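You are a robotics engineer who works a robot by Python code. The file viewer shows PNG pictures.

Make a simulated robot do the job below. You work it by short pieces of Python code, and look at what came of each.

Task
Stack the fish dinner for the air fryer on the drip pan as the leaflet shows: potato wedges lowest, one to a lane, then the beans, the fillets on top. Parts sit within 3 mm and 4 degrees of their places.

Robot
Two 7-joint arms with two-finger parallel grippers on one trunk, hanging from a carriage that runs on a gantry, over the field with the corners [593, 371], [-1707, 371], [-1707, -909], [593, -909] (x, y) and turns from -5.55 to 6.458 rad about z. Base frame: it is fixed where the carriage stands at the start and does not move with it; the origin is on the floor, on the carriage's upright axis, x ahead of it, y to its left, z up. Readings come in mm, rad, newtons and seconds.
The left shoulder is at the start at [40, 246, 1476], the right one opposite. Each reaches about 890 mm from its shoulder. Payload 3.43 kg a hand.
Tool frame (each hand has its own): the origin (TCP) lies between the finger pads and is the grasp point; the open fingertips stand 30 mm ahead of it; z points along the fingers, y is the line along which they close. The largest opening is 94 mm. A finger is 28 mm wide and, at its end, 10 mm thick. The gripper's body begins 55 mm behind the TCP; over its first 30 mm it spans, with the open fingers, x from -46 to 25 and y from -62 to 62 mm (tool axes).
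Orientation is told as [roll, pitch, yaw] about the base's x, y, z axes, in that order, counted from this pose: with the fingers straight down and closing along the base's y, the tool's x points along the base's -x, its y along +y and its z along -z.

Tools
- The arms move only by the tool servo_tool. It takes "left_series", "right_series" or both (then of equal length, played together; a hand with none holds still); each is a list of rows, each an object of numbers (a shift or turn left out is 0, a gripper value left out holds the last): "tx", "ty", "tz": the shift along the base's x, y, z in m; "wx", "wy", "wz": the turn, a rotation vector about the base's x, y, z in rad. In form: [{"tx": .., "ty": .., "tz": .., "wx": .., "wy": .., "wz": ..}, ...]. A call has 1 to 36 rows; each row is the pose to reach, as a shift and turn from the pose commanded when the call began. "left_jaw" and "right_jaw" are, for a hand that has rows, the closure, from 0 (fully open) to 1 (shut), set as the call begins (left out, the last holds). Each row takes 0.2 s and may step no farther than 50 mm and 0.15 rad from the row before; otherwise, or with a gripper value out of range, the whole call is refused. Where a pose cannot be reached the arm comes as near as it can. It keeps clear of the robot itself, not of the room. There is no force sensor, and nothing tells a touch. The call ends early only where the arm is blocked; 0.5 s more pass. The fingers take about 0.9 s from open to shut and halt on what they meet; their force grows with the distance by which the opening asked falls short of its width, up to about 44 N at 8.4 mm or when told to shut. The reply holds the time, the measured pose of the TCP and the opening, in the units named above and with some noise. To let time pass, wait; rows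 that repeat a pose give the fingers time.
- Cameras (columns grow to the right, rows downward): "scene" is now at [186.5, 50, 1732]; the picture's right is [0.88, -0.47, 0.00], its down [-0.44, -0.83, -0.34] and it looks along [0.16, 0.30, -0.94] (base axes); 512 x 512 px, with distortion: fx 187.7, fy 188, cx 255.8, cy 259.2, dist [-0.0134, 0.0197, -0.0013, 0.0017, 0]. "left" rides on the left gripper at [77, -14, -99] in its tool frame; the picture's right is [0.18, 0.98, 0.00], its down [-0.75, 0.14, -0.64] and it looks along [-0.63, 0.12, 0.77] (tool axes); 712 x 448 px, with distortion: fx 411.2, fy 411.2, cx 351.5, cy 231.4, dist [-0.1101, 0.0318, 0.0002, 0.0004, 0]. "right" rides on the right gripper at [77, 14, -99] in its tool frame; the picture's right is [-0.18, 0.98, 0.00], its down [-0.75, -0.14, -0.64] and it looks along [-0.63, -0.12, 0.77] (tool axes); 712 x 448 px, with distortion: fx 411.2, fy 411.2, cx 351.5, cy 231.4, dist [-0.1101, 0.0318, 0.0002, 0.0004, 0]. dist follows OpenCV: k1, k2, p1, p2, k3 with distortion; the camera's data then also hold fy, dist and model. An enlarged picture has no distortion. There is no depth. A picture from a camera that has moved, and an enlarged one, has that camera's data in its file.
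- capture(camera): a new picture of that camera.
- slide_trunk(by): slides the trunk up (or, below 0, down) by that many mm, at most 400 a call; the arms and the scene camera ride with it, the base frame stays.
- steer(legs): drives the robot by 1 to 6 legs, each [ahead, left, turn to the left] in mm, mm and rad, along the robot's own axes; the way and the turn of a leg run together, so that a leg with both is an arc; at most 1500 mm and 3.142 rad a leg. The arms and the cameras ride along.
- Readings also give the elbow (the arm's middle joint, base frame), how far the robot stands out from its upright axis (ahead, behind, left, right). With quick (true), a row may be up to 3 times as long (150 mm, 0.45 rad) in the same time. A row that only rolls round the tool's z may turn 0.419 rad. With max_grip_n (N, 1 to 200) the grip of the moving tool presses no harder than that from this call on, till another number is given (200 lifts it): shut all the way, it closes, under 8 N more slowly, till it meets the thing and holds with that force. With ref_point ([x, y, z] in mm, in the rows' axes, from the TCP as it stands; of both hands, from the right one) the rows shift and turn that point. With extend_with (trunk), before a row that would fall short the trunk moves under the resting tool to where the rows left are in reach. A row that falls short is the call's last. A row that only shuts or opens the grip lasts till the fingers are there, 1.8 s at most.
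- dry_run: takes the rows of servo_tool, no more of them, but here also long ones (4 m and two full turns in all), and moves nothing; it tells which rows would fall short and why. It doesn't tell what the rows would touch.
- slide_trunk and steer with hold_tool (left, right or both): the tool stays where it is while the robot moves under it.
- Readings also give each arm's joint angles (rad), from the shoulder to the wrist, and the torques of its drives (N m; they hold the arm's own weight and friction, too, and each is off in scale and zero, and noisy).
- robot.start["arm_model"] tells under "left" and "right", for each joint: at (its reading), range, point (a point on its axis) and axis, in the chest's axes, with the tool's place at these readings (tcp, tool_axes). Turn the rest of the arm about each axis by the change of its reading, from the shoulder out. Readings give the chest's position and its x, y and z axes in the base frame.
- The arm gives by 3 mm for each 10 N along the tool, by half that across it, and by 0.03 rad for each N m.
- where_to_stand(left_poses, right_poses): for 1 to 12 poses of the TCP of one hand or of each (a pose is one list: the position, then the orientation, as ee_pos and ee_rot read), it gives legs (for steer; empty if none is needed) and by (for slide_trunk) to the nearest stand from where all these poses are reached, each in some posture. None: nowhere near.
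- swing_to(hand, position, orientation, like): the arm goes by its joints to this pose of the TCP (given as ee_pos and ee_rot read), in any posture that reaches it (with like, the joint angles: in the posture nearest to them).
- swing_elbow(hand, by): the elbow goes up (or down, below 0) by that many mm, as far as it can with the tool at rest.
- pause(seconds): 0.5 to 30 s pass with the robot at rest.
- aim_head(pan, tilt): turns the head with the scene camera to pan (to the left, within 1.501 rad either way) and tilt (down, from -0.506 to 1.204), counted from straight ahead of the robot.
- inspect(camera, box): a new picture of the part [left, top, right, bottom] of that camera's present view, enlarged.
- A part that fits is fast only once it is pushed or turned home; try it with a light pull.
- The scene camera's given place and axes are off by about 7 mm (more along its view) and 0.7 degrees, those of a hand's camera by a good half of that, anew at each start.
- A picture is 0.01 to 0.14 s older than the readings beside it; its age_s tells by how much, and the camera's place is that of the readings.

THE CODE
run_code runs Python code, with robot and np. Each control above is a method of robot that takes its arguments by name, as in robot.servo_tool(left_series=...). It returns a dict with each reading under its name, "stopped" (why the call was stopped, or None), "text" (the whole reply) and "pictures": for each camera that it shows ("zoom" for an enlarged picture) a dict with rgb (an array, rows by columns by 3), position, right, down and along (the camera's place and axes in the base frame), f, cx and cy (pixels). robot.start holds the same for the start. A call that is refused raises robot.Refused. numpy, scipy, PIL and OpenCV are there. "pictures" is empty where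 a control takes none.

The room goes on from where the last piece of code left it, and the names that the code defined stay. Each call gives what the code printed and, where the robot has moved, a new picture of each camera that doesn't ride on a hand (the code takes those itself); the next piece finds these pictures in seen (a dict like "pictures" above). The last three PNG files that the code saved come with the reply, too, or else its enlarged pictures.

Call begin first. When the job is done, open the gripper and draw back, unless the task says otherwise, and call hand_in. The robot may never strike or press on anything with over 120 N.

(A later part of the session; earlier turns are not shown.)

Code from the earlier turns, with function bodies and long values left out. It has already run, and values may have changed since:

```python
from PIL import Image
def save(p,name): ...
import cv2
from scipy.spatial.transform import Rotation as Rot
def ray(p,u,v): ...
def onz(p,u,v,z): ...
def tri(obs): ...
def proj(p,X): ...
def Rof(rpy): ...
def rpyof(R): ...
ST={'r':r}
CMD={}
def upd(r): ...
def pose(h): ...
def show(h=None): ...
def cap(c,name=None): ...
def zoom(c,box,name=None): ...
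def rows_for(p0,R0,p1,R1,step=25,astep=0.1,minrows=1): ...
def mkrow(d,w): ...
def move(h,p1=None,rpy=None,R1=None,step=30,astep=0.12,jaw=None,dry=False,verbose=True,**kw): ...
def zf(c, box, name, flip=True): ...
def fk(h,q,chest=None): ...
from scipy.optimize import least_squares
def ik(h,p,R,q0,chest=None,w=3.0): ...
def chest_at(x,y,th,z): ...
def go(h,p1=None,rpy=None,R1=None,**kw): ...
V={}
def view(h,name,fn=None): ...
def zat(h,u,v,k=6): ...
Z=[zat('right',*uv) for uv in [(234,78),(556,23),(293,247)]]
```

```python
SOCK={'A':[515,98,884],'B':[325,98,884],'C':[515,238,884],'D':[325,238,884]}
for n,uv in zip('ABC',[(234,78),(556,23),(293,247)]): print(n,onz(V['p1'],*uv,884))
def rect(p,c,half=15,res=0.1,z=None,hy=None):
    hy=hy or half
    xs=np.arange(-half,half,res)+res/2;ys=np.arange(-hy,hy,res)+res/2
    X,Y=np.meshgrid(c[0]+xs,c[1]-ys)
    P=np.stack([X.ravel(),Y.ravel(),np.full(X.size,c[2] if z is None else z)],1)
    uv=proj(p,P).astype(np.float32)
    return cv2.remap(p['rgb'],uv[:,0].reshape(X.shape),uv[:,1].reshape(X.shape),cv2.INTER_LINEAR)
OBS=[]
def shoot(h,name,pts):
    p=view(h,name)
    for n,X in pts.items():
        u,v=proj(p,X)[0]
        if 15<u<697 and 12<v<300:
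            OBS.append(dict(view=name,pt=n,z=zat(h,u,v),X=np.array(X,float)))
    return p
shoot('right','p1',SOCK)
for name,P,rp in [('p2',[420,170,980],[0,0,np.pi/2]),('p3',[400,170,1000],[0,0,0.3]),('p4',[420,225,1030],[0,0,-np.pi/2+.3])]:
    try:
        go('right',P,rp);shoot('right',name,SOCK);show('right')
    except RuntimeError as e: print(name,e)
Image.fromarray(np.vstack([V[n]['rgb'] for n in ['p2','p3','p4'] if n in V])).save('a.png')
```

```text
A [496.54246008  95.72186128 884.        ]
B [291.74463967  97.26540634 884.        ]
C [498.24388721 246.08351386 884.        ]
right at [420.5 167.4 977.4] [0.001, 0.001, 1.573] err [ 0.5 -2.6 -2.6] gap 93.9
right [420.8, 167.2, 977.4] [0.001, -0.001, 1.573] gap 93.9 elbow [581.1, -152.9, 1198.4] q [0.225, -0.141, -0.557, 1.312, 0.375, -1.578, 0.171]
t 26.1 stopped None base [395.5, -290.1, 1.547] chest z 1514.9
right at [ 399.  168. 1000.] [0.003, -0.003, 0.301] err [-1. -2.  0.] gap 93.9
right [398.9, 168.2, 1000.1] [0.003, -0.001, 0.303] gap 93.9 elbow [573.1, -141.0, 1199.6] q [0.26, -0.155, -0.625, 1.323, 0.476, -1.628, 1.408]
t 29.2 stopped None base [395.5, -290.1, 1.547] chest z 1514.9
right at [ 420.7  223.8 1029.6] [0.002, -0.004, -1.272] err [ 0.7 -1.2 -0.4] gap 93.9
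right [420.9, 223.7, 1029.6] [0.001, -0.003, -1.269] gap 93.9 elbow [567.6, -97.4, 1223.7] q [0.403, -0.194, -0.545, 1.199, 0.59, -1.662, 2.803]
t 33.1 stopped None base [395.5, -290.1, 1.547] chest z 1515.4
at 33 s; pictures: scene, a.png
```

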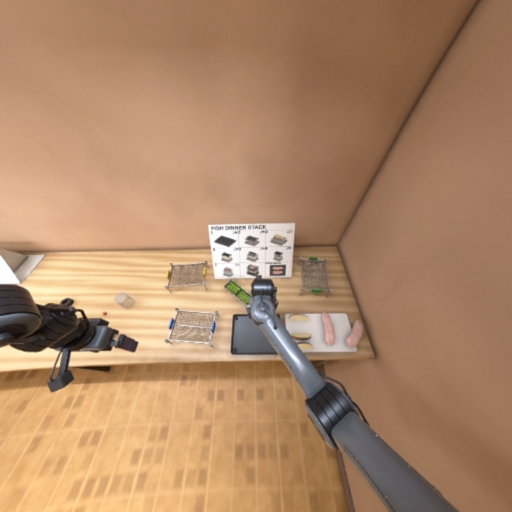

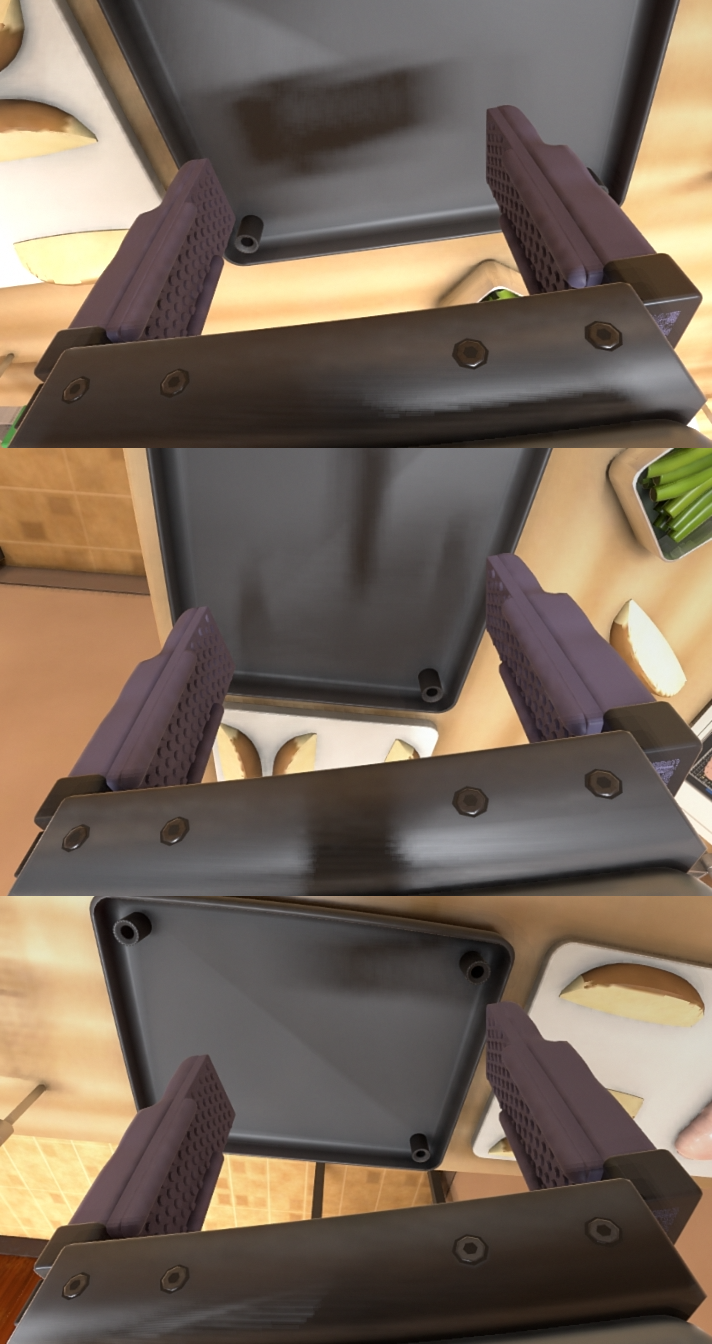

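```python
print('A',tri([(V['p1'],234,78),(V['p4'],420,1154-896)]))
print('C',tri([(V['p1'],293,247),(V['p2'],247,242),(V['p3'],431,690-448),(V['p4'],478,970-896)]))
for k,uv in [('p1',(293,247)),('p2',(247,242)),('p3',(431,242)),('p4',(478,74))]:
    print(k,onz(V[k],*uv,900))
print(onz(V['p4'],126,35,900),onz(V['p1'],556,23,900))
```

```text
A (array([489.48450069,  90.41962122, 902.45804703]), [0.5, 0.5])
C (array([491.65997831, 232.39550545, 900.80501915]), [0.7, 1.5, 0.9, 0.6])
p1 [492.42043021 232.4417943  900.        ]
p2 [493.21029289 234.71592133 900.        ]
p3 [491.20530085 232.16293451 900.        ]
p4 [491.28550318 232.12120215 900.        ]
[296.82757881 232.93436113 900.        ] [298.4054727   92.60652978 900.        ]
at 33 s; pictures: none, as the robot has not moved
```

```python
SOCK={'A':[490,91,901],'B':[298,92,901],'C':[491.5,232,901],'D':[297,233,901]}
OBS=[o for o in OBS if False]
for i,n in enumerate('ABC'): OBS.append(dict(view='p1',pt=n,z=Z[i],X=np.array(SOCK[n],float)))
shoot('right','p4',SOCK)
for name,P,rp in [('p5',[340,130,970],[0,0,-np.pi/2+.3]),('p6',[440,200,980],[0,0,0.3]),('p7',[335,160,1060],[0,0,0.3]),('p8',[320,190,970],[0,0,np.pi/2]),('p9',[395,105,1040],[0,0,np.pi/2-0.2]),('p10',[470,190,960],[0,0,np.pi/2]),('p11',[460,150,1040],[0,0,np.pi-0.4])]:
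    try:
        go('right',P,rp);shoot('right',name,SOCK)
    except RuntimeError as e: print(name,e)
def montage(ims,labels,cols=5):
    h,w=ims[0].shape[:2];rows=(len(ims)+cols-1)//cols
    M=np.zeros((rows*h,cols*w,3),np.uint8)
    for i,(im,l) in enumerate(zip(ims,labels)):
        im=np.ascontiguousarray(im);cv2.putText(im,l,(3,14),cv2.FONT_HERSHEY_SIMPLEX,0.45,(255,255,0),1)
        M[i//cols*h:i//cols*h+h,i%cols*w:i%cols*w+w]=im
    return M
def gam(im,g=0.6): return (255*(im/255.)**g).astype(np.uint8)
Image.fromarray(montage([gam(rect(o['z'],o['X'],12,0.12)) for o in OBS],[f"{i} {o['view']} {o['pt']}" for i,o in enumerate(OBS)])).save('a.png')
```

```text
p5 right hand would fall short: row 1, 2, 3, 4, 5 (row 1: the arm would meet the robot's body; short by 26.0 mm and 0.0 rad; another posture of the arm reaches the last pose; with extend_with the robot looks for a place from which the rows are in reach)
right at [441.  198.2 978.7] [0.001, 0.0, 0.3] err [ 1.  -1.8 -1.3] gap 93.9
p7 right hand would fall short: row 3, 4, 5 (row 3: the arm would meet the robot's body; short by 8.0 mm and 0.0 rad; the last pose is in reach with the trunk moved by -50.0 mm; with extend_with the robot looks for a place from which the rows are in reach)
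right at [319.1 188.7 969.8] [-0.003, 0.001, 1.572] err [-0.9 -1.3 -0.2] gap 93.9
right at [ 395.7  103.1 1037.9] [0.005, -0.003, 1.374] err [ 0.7 -1.9 -2.1] gap 93.9
right at [470.9 188.8 959.6] [-0.002, -0.001, 1.573] err [ 0.9 -1.2 -0.4] gap 93.9
right at [ 460.3  148.1 1037.6] [0.002, -0.003, 2.745] err [ 0.3 -1.9 -2.4] gap 93.9
at 49 s; pictures: scene, a.png
```

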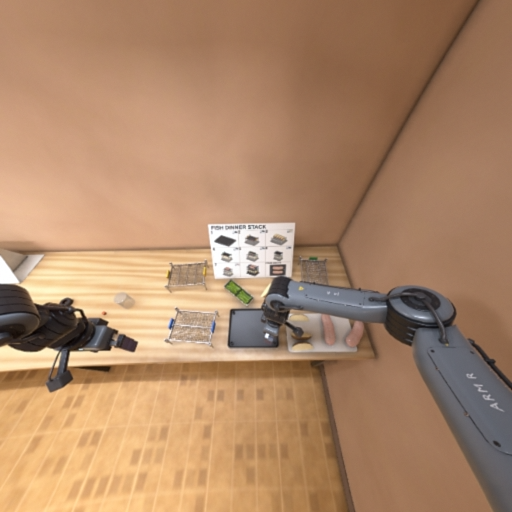

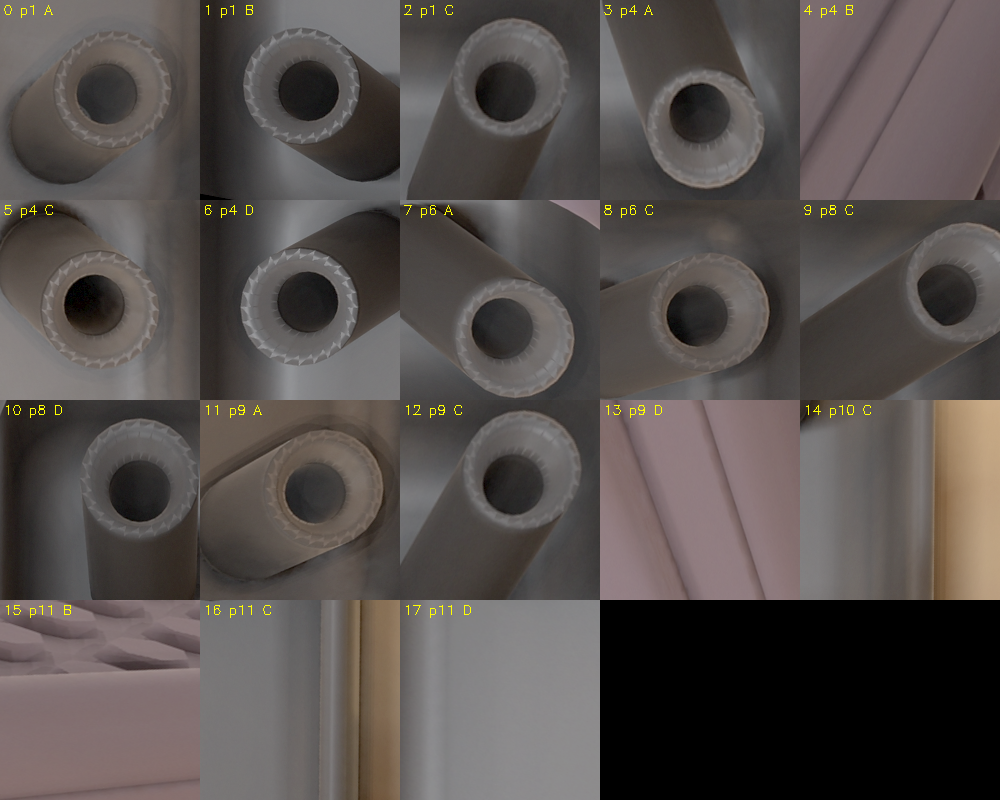

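```python
show()
Image.fromarray(np.vstack([V[n]['rgb'] for n in ['p9','p10','p11']])).save('a.png')
S1=zoom('scene',[160,240,380,380],'b.png')
```

```text
left [-11.7, 60.5, 1224.6] [0.0, -0.001, 1.548] gap 94.1 elbow [-163.1, -152.8, 1606.0] q [-0.459, 1.916, 0.178, 2.217, -1.145, 0.07, 2.342]
right [460.1, 148.3, 1037.4] [0.0, -0.001, 2.739] gap 93.9 elbow [710.2, 66.6, 1407.2] q [1.283, 0.271, -1.84, 1.494, -1.203, -0.248, 1.593]
t 49.2 stopped None base [395.5, -290.1, 1.547] chest z 1513.6
at 49 s; pictures: a.png, b.png
```

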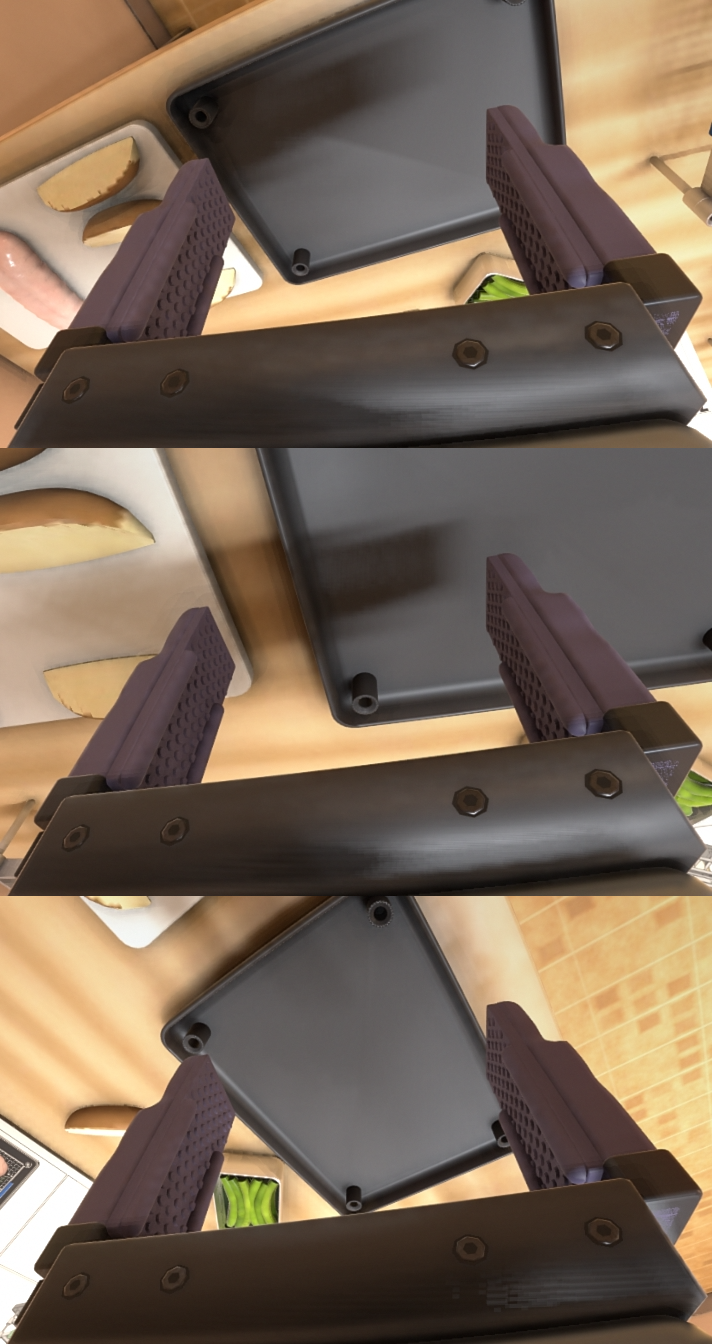

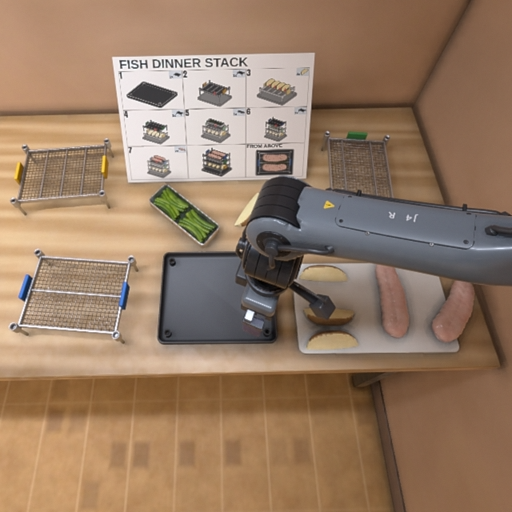

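```python
from scipy import ndimage as ndi
def findcirc(p,X,rad=3.7,search=4,res=0.08,sign=1,full=False):
    half=search+rad+2
    im=rect(p,X,half,res).astype(np.float32).mean(2); im=np.log(im+12); im=ndi.gaussian_filter(im,1.5)
    gy,gx=np.gradient(im); n=im.shape[0]
    gm=np.hypot(gx,gy)+1e-9; cl=np.percentile(gm,97); s=np.minimum(gm,cl)/gm; gx=gx*s;gy=gy*s
    k=int((rad+1)/res);yy,xx=np.mgrid[-k:k+1,-k:k+1];rr=np.hypot(xx,yy)+1e-6
    ring=np.exp(-((rr-rad/res)/2.0)**2/2)
    sc=sign*(cv2.filter2D(gx.astype(np.float32),-1,(ring*xx/rr).astype(np.float32))+cv2.filter2D(gy.astype(np.float32),-1,(ring*yy/rr).astype(np.float32)))/ring.sum()/cl
    m=int((rad+2)/res);sc[:m]=-9;sc[-m:]=-9;sc[:,:m]=-9;sc[:,-m:]=-9
    j,i=np.unravel_index(sc.argmax(),sc.shape)
    c=np.array([X[0]-half+(i+.5)*res,X[1]+half-(j+.5)*res,X[2]])
    return c,float(sc.max())
def drawc(p,c,rads=(3.7,),half=12,res=0.12,g=0.6):
    im=np.ascontiguousarray(gam(rect(p,c,half,res),g));n=im.shape[0]
    for r_ in rads: cv2.circle(im,(n*8-8,n*8-8),int(r_/res*16),(255,0,0),1,cv2.LINE_AA,4)
    return im
OB1=[o for i,o in enumerate(OBS) if i<13 and i!=4]
for o in OB1:
    o['c'],o['s']=findcirc(o['z'],o['X'],search=6); o['uv']=proj(o['z'],o['c'])[0]; print(o['view'],o['pt'],o['c'].round(2),round(o['s'],2))
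Image.fromarray(montage([drawc(o['z'],o['c']) for o in OB1],[f"{i} {o['view']} {o['pt']}" for i,o in enumerate(OB1)])).save('a.png')
for n,uv in [('A',(379,16)),('C',(193,146)),('D',(353,308))]: print(n,onz(V['p11'],*uv,901))
print(onz(V['p10'],365,256,901))
```

```text
p1 A [490.98  91.78 901.  ] 0.79
p1 B [298.98  93.1  901.  ] 0.78
p1 C [492.16 233.02 901.  ] 0.85
p4 A [489.94  89.38 901.  ] 0.82
p4 C [490.88 231.34 901.  ] 0.86
p4 D [297.9  232.74 901.  ] 0.8
p6 A [490.26  87.54 901.  ] 0.75
p6 C [491.2  230.14 901.  ] 0.87
p8 C [497.04 232.62 901.  ] 0.71
p8 D [301.74 234.1  901.  ] 0.85
p9 A [491.94  91.86 901.  ] 0.67
p9 C [493.04 233.82 901.  ] 0.86
A [477.23051322 119.21165625 901.        ]
C [478.40264526 260.32376907 901.        ]
D [285.11492417 263.22422917 901.        ]
[476.65129036 260.42331625 901.        ]
at 49 s; pictures: a.png
```

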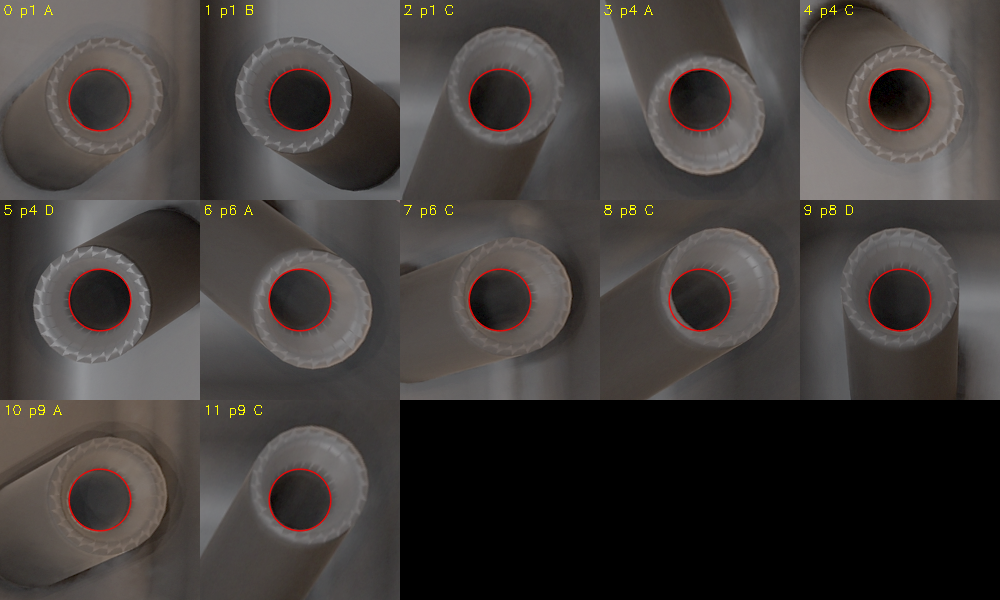

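```python
SOCK={'A':[477,119,901],'B':[284,121,901],'C':[478,260,901],'D':[285,262,901]}
OBS=[]
shoot('right','q0',SOCK)
for name,P,rp in [('q1',[400,200,1040],[0,0,np.pi-0.2]),('q2',[380,130,1050],[0,0,np.pi/2+0.1]),('q3',[340,215,1000],[0,0,np.pi/2]),('q4',[440,215,1000],[0,0,np.pi/2])]:
    try:
        t0=ST['r']['time'];go('right',P,rp,step=20,astep=0.1);show('right');shoot('right',name,SOCK)
    except RuntimeError as e: print(name,e)
for o in OBS:
    o['c'],o['s']=findcirc(o['z'],o['X'],search=6); o['uv']=proj(o['z'],o['c'])[0]; print(o['view'],o['pt'],o['c'].round(2),round(o['s'],2))
Image.fromarray(montage([drawc(o['z'],o['c']) for o in OBS],[f"{i} {o['view']} {o['pt']}" for i,o in enumerate(OBS)])).save('a.png')
```

```text
right at [ 399.6  198.6 1040.5] [0.001, -0.001, 2.943] err [-0.4 -1.4  0.5] gap 93.9
right [399.6, 198.6, 1040.5] [0.001, -0.001, 2.943] gap 93.9 elbow [631.9, 73.5, 1413.4] q [1.306, 0.03, -1.864, 1.143, -1.19, -0.12, 1.306]
t 51.1 stopped None base [395.5, -290.1, 1.547] chest z 1513.6
right at [ 381.2  128.9 1048.8] [-0.002, 0.0, 1.67] err [ 1.2 -1.1 -1.2] gap 93.9
right [381.2, 128.9, 1048.8] [-0.002, 0.0, 1.67] gap 93.9 elbow [645.8, 64.5, 1391.4] q [1.201, 0.082, -1.719, 1.381, -1.323, -0.33, 2.733]
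t 54.6 stopped None base [395.5, -290.1, 1.547] chest z 1516.9
right at [ 341.9  213.8 1000.2] [-0.003, 0.003, 1.577] err [ 1.9 -1.2  0.2] gap 93.9
right [341.9, 213.8, 1000.2] [-0.003, 0.003, 1.577] gap 93.9 elbow [534.0, 39.8, 1377.3] q [1.159, -0.258, -1.812, 0.607, -1.178, -0.122, 2.433]
t 56.7 stopped None base [395.5, -290.1, 1.547] chest z 1514.6
right at [440.5 213.4 999.6] [-0.003, 0.001, 1.577] err [ 0.5 -1.6 -0.4] gap 93.9
right [440.5, 213.4, 999.6] [-0.003, 0.001, 1.577] gap 93.9 elbow [648.1, 60.4, 1378.8] q [1.192, 0.091, -1.782, 1.031, -1.171, -0.201, 2.482]
t 58.6 stopped None base [395.5, -290.1, 1.547] chest z 1511.9
q0 A [476.06 118.98 901.  ] 0.65
q0 B [283.3  120.98 901.  ] 0.45
q0 C [477.54 260.46 901.  ] 0.72
q1 B [278.26 125.54 901.  ] 0.12
q1 D [285.02 262.54 901.  ] 0.61
q2 A [476.14 117.62 901.  ] 0.65
q2 B [282.98 119.78 901.  ] 0.62
q2 C [477.78 259.58 901.  ] 0.81
q2 D [284.38 261.9  901.  ] 0.69
q3 C [480.58 259.1  901.  ] 0.59
q3 D [286.06 260.7  901.  ] 0.54
q4 C [477.22 258.7  901.  ] 0.6
q4 D [283.34 260.46 901.  ] 0.67
at 59 s; pictures: scene, a.png
```

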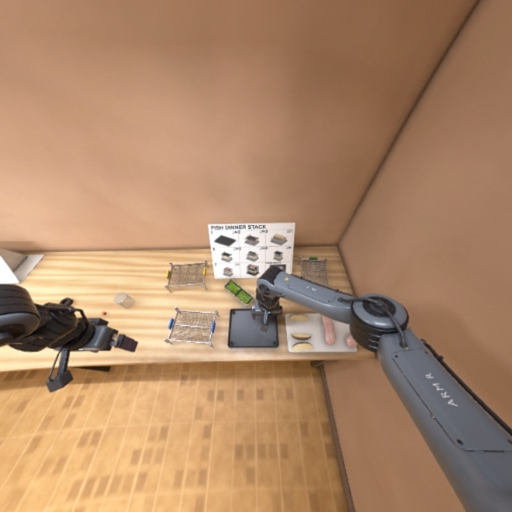

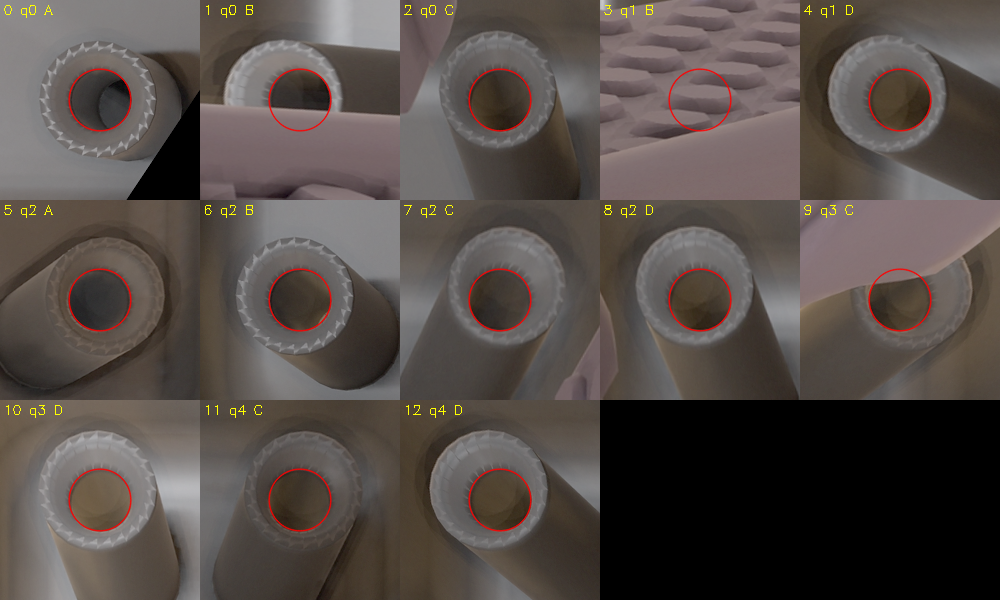

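```python
OB2=[o for i,o in enumerate(OBS) if i not in (3,)]
CAL={'right':np.zeros(6),'left':np.zeros(6)}
def corr(p,x=None):
    # mount correction in the camera's own axes
    if p.get('corrected'): return p
    x=CAL[p['hand']] if x is None else x
    C=np.array([p['right'],p['down'],p['along']]).T
    C2=C@Rot.from_rotvec(x[3:6]).as_matrix()
    q=dict(p);q['position']=np.array(p['position'])+C@x[:3];q['right'],q['down'],q['along']=C2.T;q['corrected']=True
    return q
def bundle(obs,keyf,hand='right',sp=1.0,sa=0.002,prior=(3,0.006)):
    keys=sorted({keyf(o) for o in obs});views=sorted({o['view'] for o in obs})
    X0=np.array([next(o['c'] for o in obs if keyf(o)==k) for k in keys])
    def f(x,ret=False):
        cal=x[:6];X=x[6:6+3*len(keys)].reshape(-1,3);dv=x[6+3*len(keys):].reshape(-1,6);res=[]
        for o in obs:
            d=dv[views.index(o['view'])]
            p=corr(corr(o['z'],cal)|{'corrected':False},d)
            oo,dd=ray(p,*o['uv']);e=np.cross(dd,X[keys.index(keyf(o))]-oo);res+=list(e/0.15)
        return np.r_[res,cal[:3]/prior[0],cal[3:]/prior[1],dv[:,:3].ravel()/sp,dv[:,3:].ravel()/sa]
    s=least_squares(f,np.r_[np.zeros(6),X0.ravel(),np.zeros(6*len(views))])
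    cov=np.linalg.inv(s.jac.T@s.jac);sd=np.sqrt(np.diag(cov))
    x=s.x;print('cal',x[:6].round(4),'sd',sd[:6].round(4),'cost',s.cost)
    X=x[6:6+3*len(keys)].reshape(-1,3)
    for k,a in zip(keys,X):print(k,a.round(2))
    for v,d in zip(views,x[6+3*len(keys):].reshape(-1,6)):print(v,d[:3].round(2),(d[3:]*1000).round(1))
    return x[:6],dict(zip(keys,X))
cal,XS=bundle(OB1+OB2,lambda o:o['view'][0]+o['pt'],sp=0.7,sa=0.002)
for g in 'pq':
    print([round(float(np.linalg.norm(XS[g+a]-XS[g+b])),2) for a,b in ['AB','CD','AC','BD','AD','BC']])
```

```text
cal [ 1.0382e+00  2.1701e+00  1.7837e+00  1.6000e-03 -8.0000e-04  1.6000e-03] sd [0.9182 2.0365 2.3734 0.0026 0.0035 0.0039] cost 2.6661408483996536
pA [488.48  92.44 906.85]
pB [-292.89  504.02 -484.44]
pC [489.85 230.47 906.59]
pD [301.59 232.24 906.69]
qA [474.16 119.22 904.87]
qB [284.16 121.55 904.66]
qC [475.84 258.57 904.96]
qD [286.   260.64 905.28]
p1 [-0.04  0.04 -0.17] [-0.2  0.  -0.2]
p4 [-0.25  0.11 -0.03] [-0.1 -0.6 -0.1]
p6 [ 0.29  0.26 -0.12] [-0.4  0.5  0. ]
p8 [-0.12 -0.18  0.11] [ 0.3 -0.1  0.1]
p9 [-0.03 -0.21  0.22] [ 0.6 -0.2  0.3]
q0 [ 0.07  0.19 -0.35] [-0.3 -0.1 -0.2]
q1 [ 0.15 -0.01  0.01] [ 0.   0.4 -0. ]
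q2 [-0.23  0.1   0.34] [-0.2 -0.6 -1.2]
q3 [ 0.34 -0.15  0.25] [0.4 0.8 1.2]
q4 [-0.13 -0.02 -0.15] [ 0.1 -0.2  0.4]
[1647.91, 188.27, 138.03, 1537.04, 233.39, 1619.4]
[190.01, 189.85, 139.36, 139.1, 235.38, 235.61]
at 59 s; pictures: none, as the robot has not moved
```

```python
def jaw(h,c,n=5,**kw):
    r=upd(robot.servo_tool(**{h+'_series':[mkrow([0,0,0],[0,0,0])]*n,h+'_jaw':float(c)},**kw)); print(h,'gap',r[h+'_finger_gap'],r['stopped']); return r
def t2w(p,x): return p['tcp']+np.array(x,float)@p['R'].T
F={}
for c in [0,0.5,0.9]:
    jaw('right',c); p=view('right','f%g'%c); g=ST['r']['right_finger_gap']
    for s in (-1,1):
        u,v=proj(p,t2w(p,[0,s*g/2,26]))[0]; F[c,s]=zat('right',u,v); F[c,s]['g']=g
def ov(z,pts,col=(255,0,0)):
    im=np.ascontiguousarray(gam(z['rgb'],0.7))
    for u,v in proj(z,pts): cv2.drawMarker(im,(int(round(u)),int(round(v))),col,cv2.MARKER_CROSS,12,1)
    return im
ims=[ov(z,t2w(z,[[x,s*z['g']/2,30] for x in (-7,0,7)])) for (c,s),z in F.items()]
Image.fromarray(montage(ims,[str(k) for k in F],2)).save('a.png')
save(V['f0.9'],'b.png')
```

```text
right gap 93.9 None
right gap 47.1 None
right gap 8.5 None
at 66 s; pictures: scene, a.png, b.png
```

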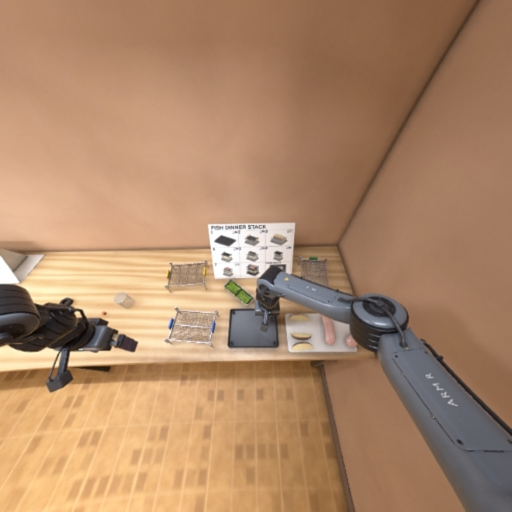

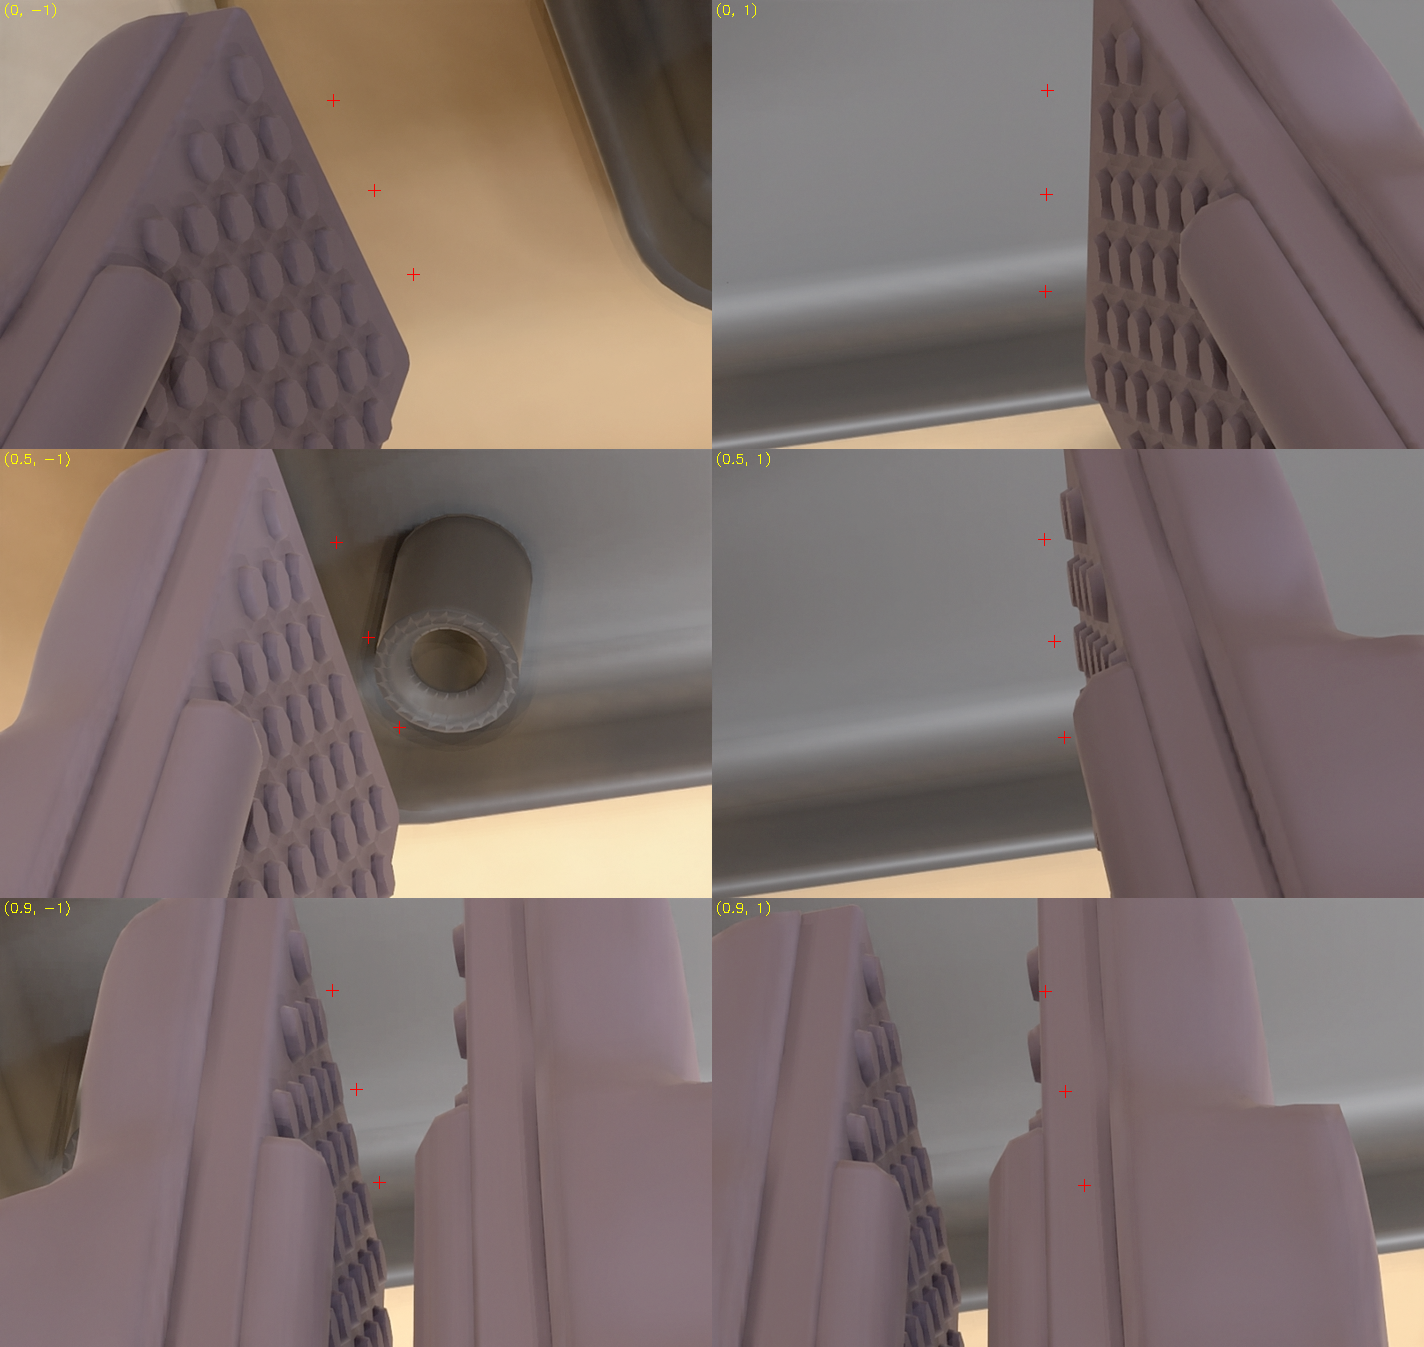

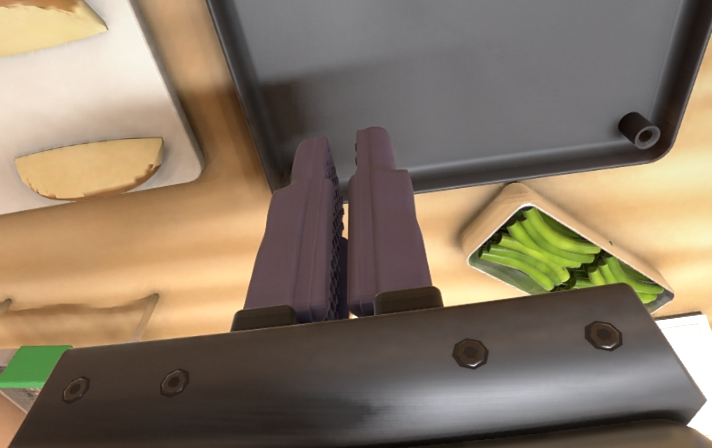

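```python
def intool(p,shift=(0,0,0)):
    q=dict(p);R=p['R']
    q['position']=(np.array(p['position'])-p['tcp'])@R+np.array(shift)
    for k in ['right','down','along']: q[k]=np.array(p[k])@R
    return q
for z in F.values(): print(intool(z)['position'].round(2),intool(z)['along'].round(4))
def nomcam(h):
    s=1 if h=='right' else -1
    return np.array([77,14*s,-99.])
for cl in [np.zeros(6),cal]:
    def it(z,s): 
        q=intool(z); q['position']=nomcam('right')+np.array([0,-s*z['g']/2,0]); return corr(q,cl)
    print('near',tri([(it(F[0,-1],-1),243,10),(it(F[0.9,1],-1),148,9)]))
    print('far',tri([(it(F[0,-1],-1),409,362),(it(F[0.5,-1],-1),399,371)]))
    print('dimple',tri([(it(F[0,-1],-1),247,78),(it(F[0.5,-1],-1),273,511-449),(it(F[0.9,-1],-1),304,956-898)]))
    print('dimpleR',tri([(it(F[0,1],1),1105-712,60),(it(F[0.5,1],1),1063-712,515-449)]))
```

```text
[  77.01   15.28 -100.27] [-0.6283 -0.1191  0.7688]
[  77.01   15.28 -100.27] [-0.6283 -0.1191  0.7688]
[  77.01   15.28 -100.27] [-0.6283 -0.1191  0.7688]
[  77.01   15.28 -100.27] [-0.6283 -0.1191  0.7688]
[  77.01   15.28 -100.27] [-0.6283 -0.1191  0.7688]
[  77.01   15.28 -100.27] [-0.6283 -0.1191  0.7688]
near (array([16.82954289, -1.59646836, 25.95024338]), [0.1, 0.1])
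far (array([-10.51387699,  -1.66205917,  26.04226759]), [0.1, 0.1])
dimple (array([14.82896041, -0.95334946, 21.21084007]), [0.1, 0.3, 0.1])
dimpleR (array([13.9199869 , -0.77420361, 20.6734534 ]), [0.0, 0.0])
near (array([14.13990246, -1.11606971, 26.04951218]), [0.0, 0.0])
far (array([-13.17473829,  -1.22234057,  26.17418336]), [0.1, 0.1])
dimple (array([12.13133838, -0.47876016, 21.30957759]), [0.1, 0.3, 0.1])
dimpleR (array([11.11160348, -0.30313523, 20.74264848]), [0.0, 0.0])
at 66 s; pictures: none, as the robot has not moved
```

```python
q=intool(F[0,-1]);Ct=np.array([q['right'],q['down'],q['along']]).T
cal2=cal.copy();cal2[:3]+=Ct.T@np.array([-0.5,0.4,3.0]);CAL['right']=cal2;print(cal2)
_zat=zat
def zat(h,u,v,k=6): return corr(_zat(h,u,v,k))
def view(h,name,fn=None,wait=True):
    if wait: upd(robot.pause(seconds=0.5))
    p=dict(cap(h)); p['tcp'],p['R']=pose(h); p['hand']=h; p=corr(p); V[name]=p
    if fn: save(p,fn)
    return p
def drive(x,y,th=None,hold=None):
    bx,by,bt=ST['r']['robot x, y, heading']; th=bt if th is None else th
    c,s=np.cos(bt),np.sin(bt);dx,dy=x-bx,y-by
    legs=[]
    if np.hypot(dx,dy)>3: legs.append([c*dx+s*dy,-s*dx+c*dy,0])
    if abs(th-bt)>0.01: legs.append([0,0,th-bt])
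    legs=[[float(a) for a in l] for l in legs]
    r=upd(robot.steer(legs=legs,**({'hold_tool':hold} if hold else {})));CMD.clear();show();return r
go('right',[440,160,1080],[0,0,np.pi/2],jaw=0)
drive(60,-110,np.pi/2)
view('right','y0','a.png')
```

```text
[ 1.52552334e+00  5.72465555e-01  4.35676825e+00  1.61946224e-03
 -8.11330316e-04  1.58114023e-03]
right at [ 441.   156.5 1078.6] [0.001, -0.003, 1.569] err [ 1.  -3.5 -1.4] gap 94.0
left [-352.1, 230.0, 1224.1] [-0.001, 0.001, 1.574] gap 94.1 elbow [-498.1, 13.9, 1609.0] q [-0.468, 1.916, 0.178, 2.217, -1.14, 0.065, 2.342]
right [97.8, 340.6, 1078.3] [0.001, -0.003, 1.593] gap 94.0 elbow [362.0, 257.3, 1417.7] q [1.285, 0.241, -1.714, 1.489, -1.333, -0.262, 2.786]
t 69.9 stopped None base [64.3, -103.9, 1.574] chest z 1514.5
at 70 s; pictures: scene, a.png
```

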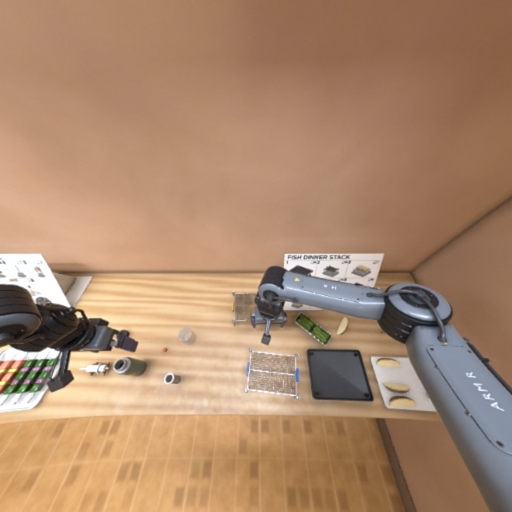

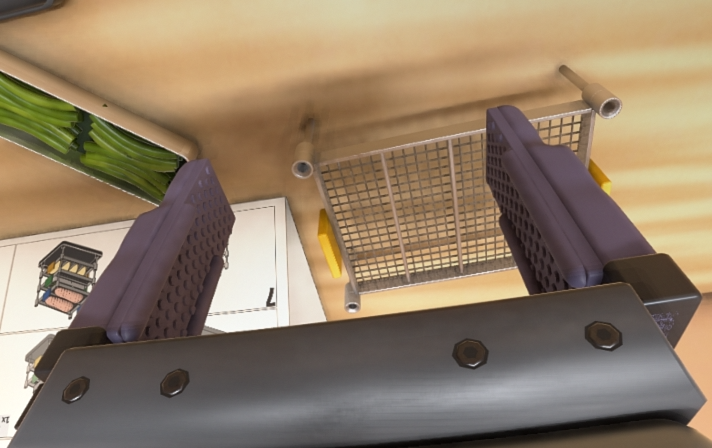

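```python
go('right',[20,400,1080],[0,0.2,np.pi/2],step=20);view('right','y1')
go('right',[110,410,1060],[0,0.2,np.pi/2+0.5],step=20);view('right','y2');show('right')
Image.fromarray(np.vstack([V[n]['rgb'] for n in ['y1','y2']])).save('a.png')
```

```text
right at [  19.   399.2 1081.4] [0.003, 0.202, 1.576] err [-1.  -0.8  1.4] gap 94.0
right at [ 109.9  408.6 1059.8] [-0.001, 0.2, 2.073] err [-0.1 -1.4 -0.2] gap 94.0
right [109.6, 408.7, 1060.0] [-0.001, 0.2, 2.071] gap 94.0 elbow [262.2, 264.5, 1446.8] q [1.412, -0.058, -2.058, 0.892, -1.274, 0.26, 2.061]
t 74.5 stopped None base [63.9, -103.8, 1.574] chest z 1513.7
at 74 s; pictures: scene, a.png
```

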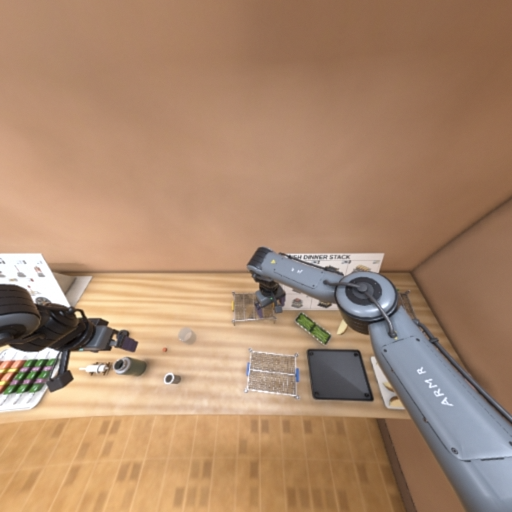

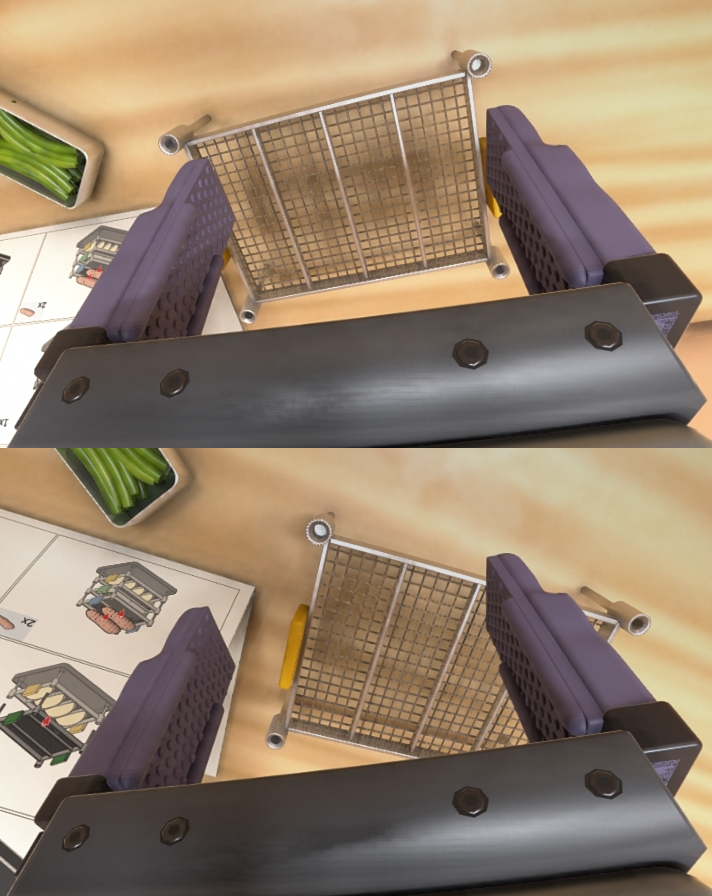

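```python
y0,y1,y2=V['y0'],V['y1'],V['y2']
YA=tri([(y0,302,169),(y1,168,145),(y2,319,531-448)]);YB=tri([(y0,611,107),(y1,479,65),(y2,639,624-448)])
YC=tri([(y0,352,307),(y1,248,317),(y2,274,741-448)])
print(YA,YB,YC,onz(y1,502,271,YA[0][2]))
print('foot B',tri([(y0,562,69),(y1,455,54),(y2,584,591-448)]))
za=zat('right',296,648-448,4);save(za,'a.png');zb=zat('right',612,612-448,5);save(zb,'b.png')
zc=zat('right',340,100,4);save(zc,'c.png')
```

```text
(array([134.39660404, 392.90861636, 954.27891153]), [0.9, 0.9, 1.0]) (array([-53.5180981 , 380.56873262, 952.32121397]), [0.5, 0.6, 0.8]) (array([125.88650418, 532.47175481, 951.71563512]), [0.8, 0.6, 0.9]) [-63.80803831 518.39787963 954.27891153]
foot B (array([-53.32867018, 381.28132122, 882.98707509]), [1.1, 0.7, 0.5])
at 74 s; pictures: a.png, b.png, c.png
```

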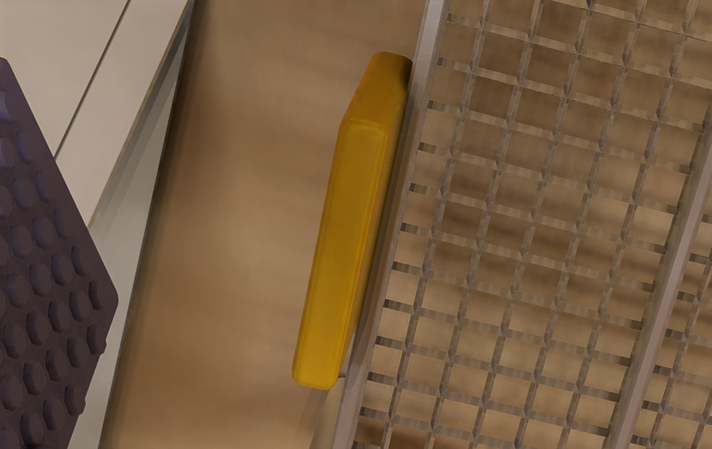

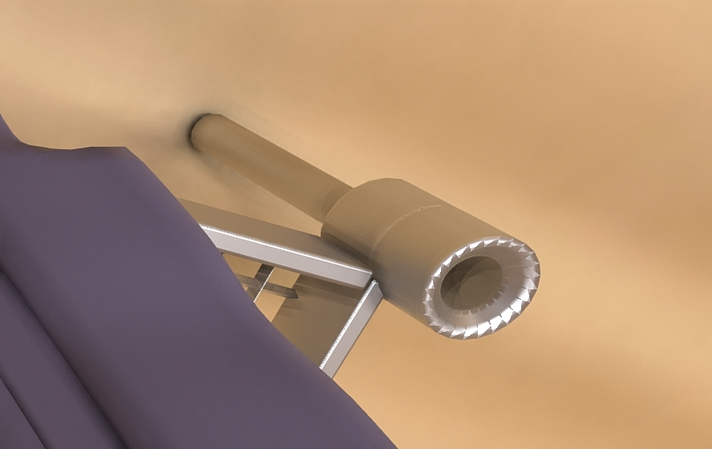

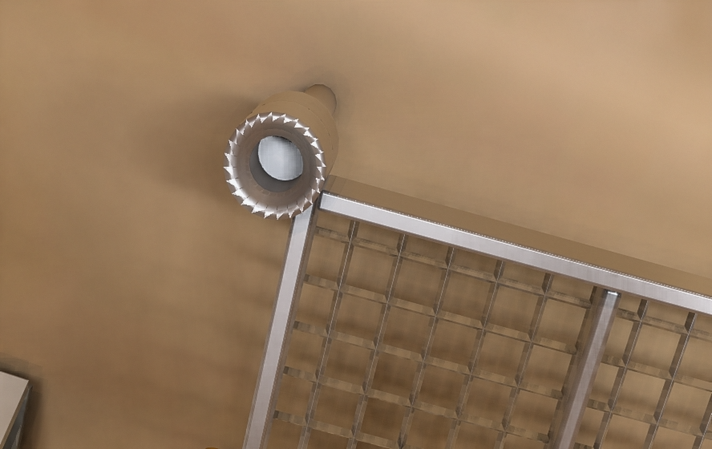

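```python
go('right',[185,440,1060],[0,0.1,np.pi-0.2],step=20);show('right');y3=view('right','y3','a.png')
u,v=proj(y3,[130,462,950])[0];zd=zat('right',u,v,3);save(zd,'b.png')
u,v=proj(y3,[-58,450,945])[0];ze=zat('right',u,v,4);save(ze,'c.png')
```

```text
right at [ 183.7  439.8 1059.3] [0.004, 0.099, 2.942] err [-1.3 -0.2 -0.7] gap 94.0
right [183.7, 439.8, 1059.3] [0.004, 0.099, 2.942] gap 94.0 elbow [329.2, 276.9, 1481.1] q [1.522, 0.134, -2.211, 1.154, -1.045, 0.178, 1.283]
t 76.5 stopped None base [63.9, -103.8, 1.574] chest z 1515.4
at 77 s; pictures: scene, a.png, b.png, c.png
```

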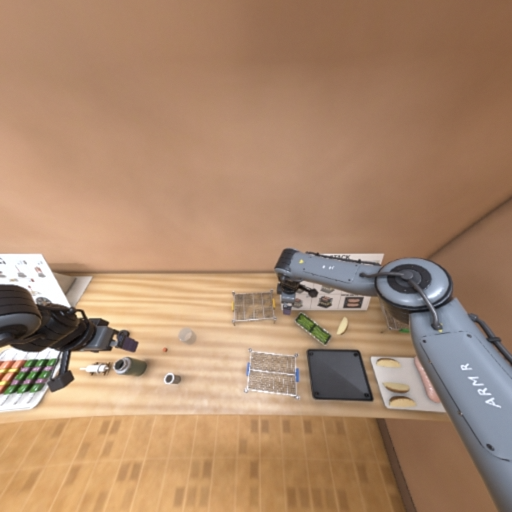

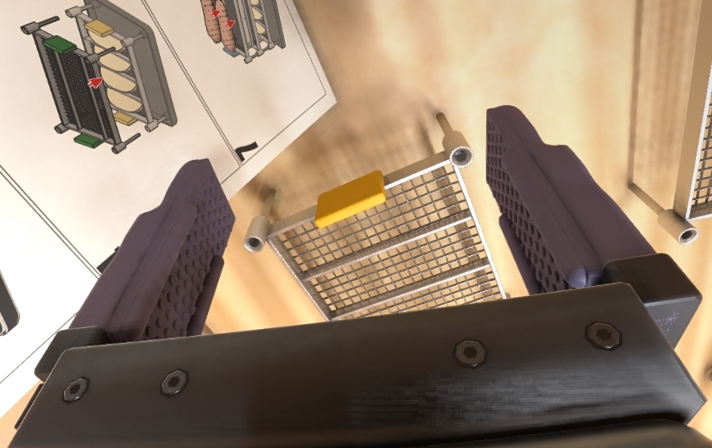

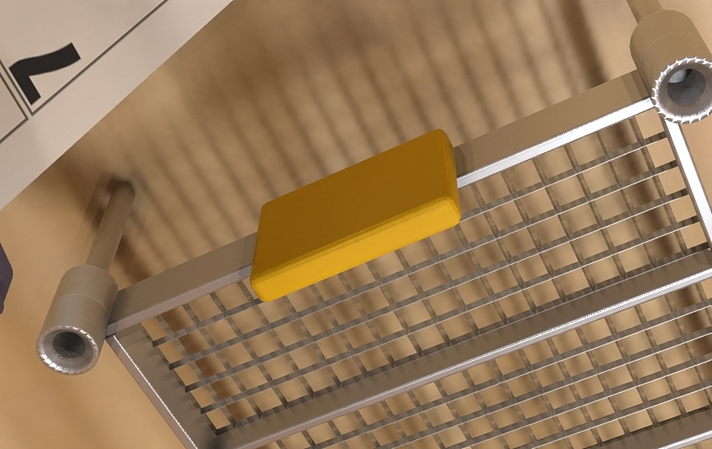

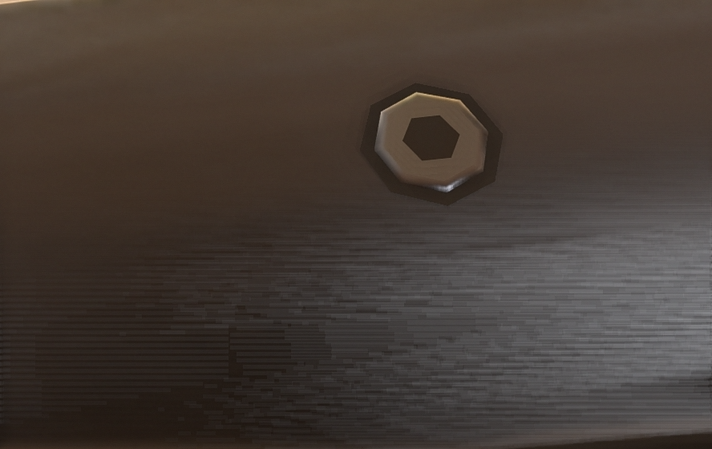

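```python
print('tab top near',tri([(za,365,124),(zd,454,207)]))
print('tab top far',tri([(za,315,386),(zd,260,291)]))
print('tab bottom near outer',tri([(za,378,53),(zd,441,130)]))
print('sockA',tri([(zc,275,165),(zd,686,90)]))
print('sockC',tri([(y2,274,741-448),(zd,68,349)]))
print('frame inner corner A top',tri([(zc,320,212),(zd,663,108)]))
print('frame outer bottom A',tri([(zc,333,176),(y3,447,150)]))
print('divider1 near end top',tri([(zc,612,293),(y3,470,217)]))
print('foot C',tri([(y0,352,307),(zd,68,349)]))
print('width',np.linalg.norm(onz(za,343,123,964)-onz(za,388,128,964)))
Image.fromarray(montage([rect(y1,[35,456,941],115,0.3,hy=90),rect(y1,[35,456,930],115,0.3,hy=90),rect(y2,[35,456,941],115,0.3,hy=90),rect(y2,[35,456,930],115,0.3,hy=90)],['y1 941','y1 930','y2 941','y2 930'],2)).save('a.png')
```

```text
tab top near (array([131.71484682, 441.12543884, 958.79962345]), [0.3, 0.3])
tab top far (array([128.34136268, 483.80517821, 959.54700675]), [0.5, 0.5])
tab bottom near outer (array([134.21313146, 441.46271898, 929.45707361]), [0.2, 0.2])
sockA (array([134.32140688, 393.14070868, 949.62852888]), [0.0, 0.0])
sockC (array([125.71178884, 531.34503232, 951.38780298]), [0.2, 0.2])
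frame inner corner A top (array([127.38348672, 398.11071189, 940.81548885]), [0.7, 0.7])
frame outer bottom A (array([127.24244468, 397.40088307, 919.79280242]), [0.2, 0.2])
divider1 near end top (array([ 83.33407692, 396.86325916, 935.63417414]), [0.2, 0.2])
foot C (array([126.49340164, 530.52677178, 953.41892472]), [0.5, 0.5])
width 6.1391844691149835
at 77 s; pictures: a.png
```

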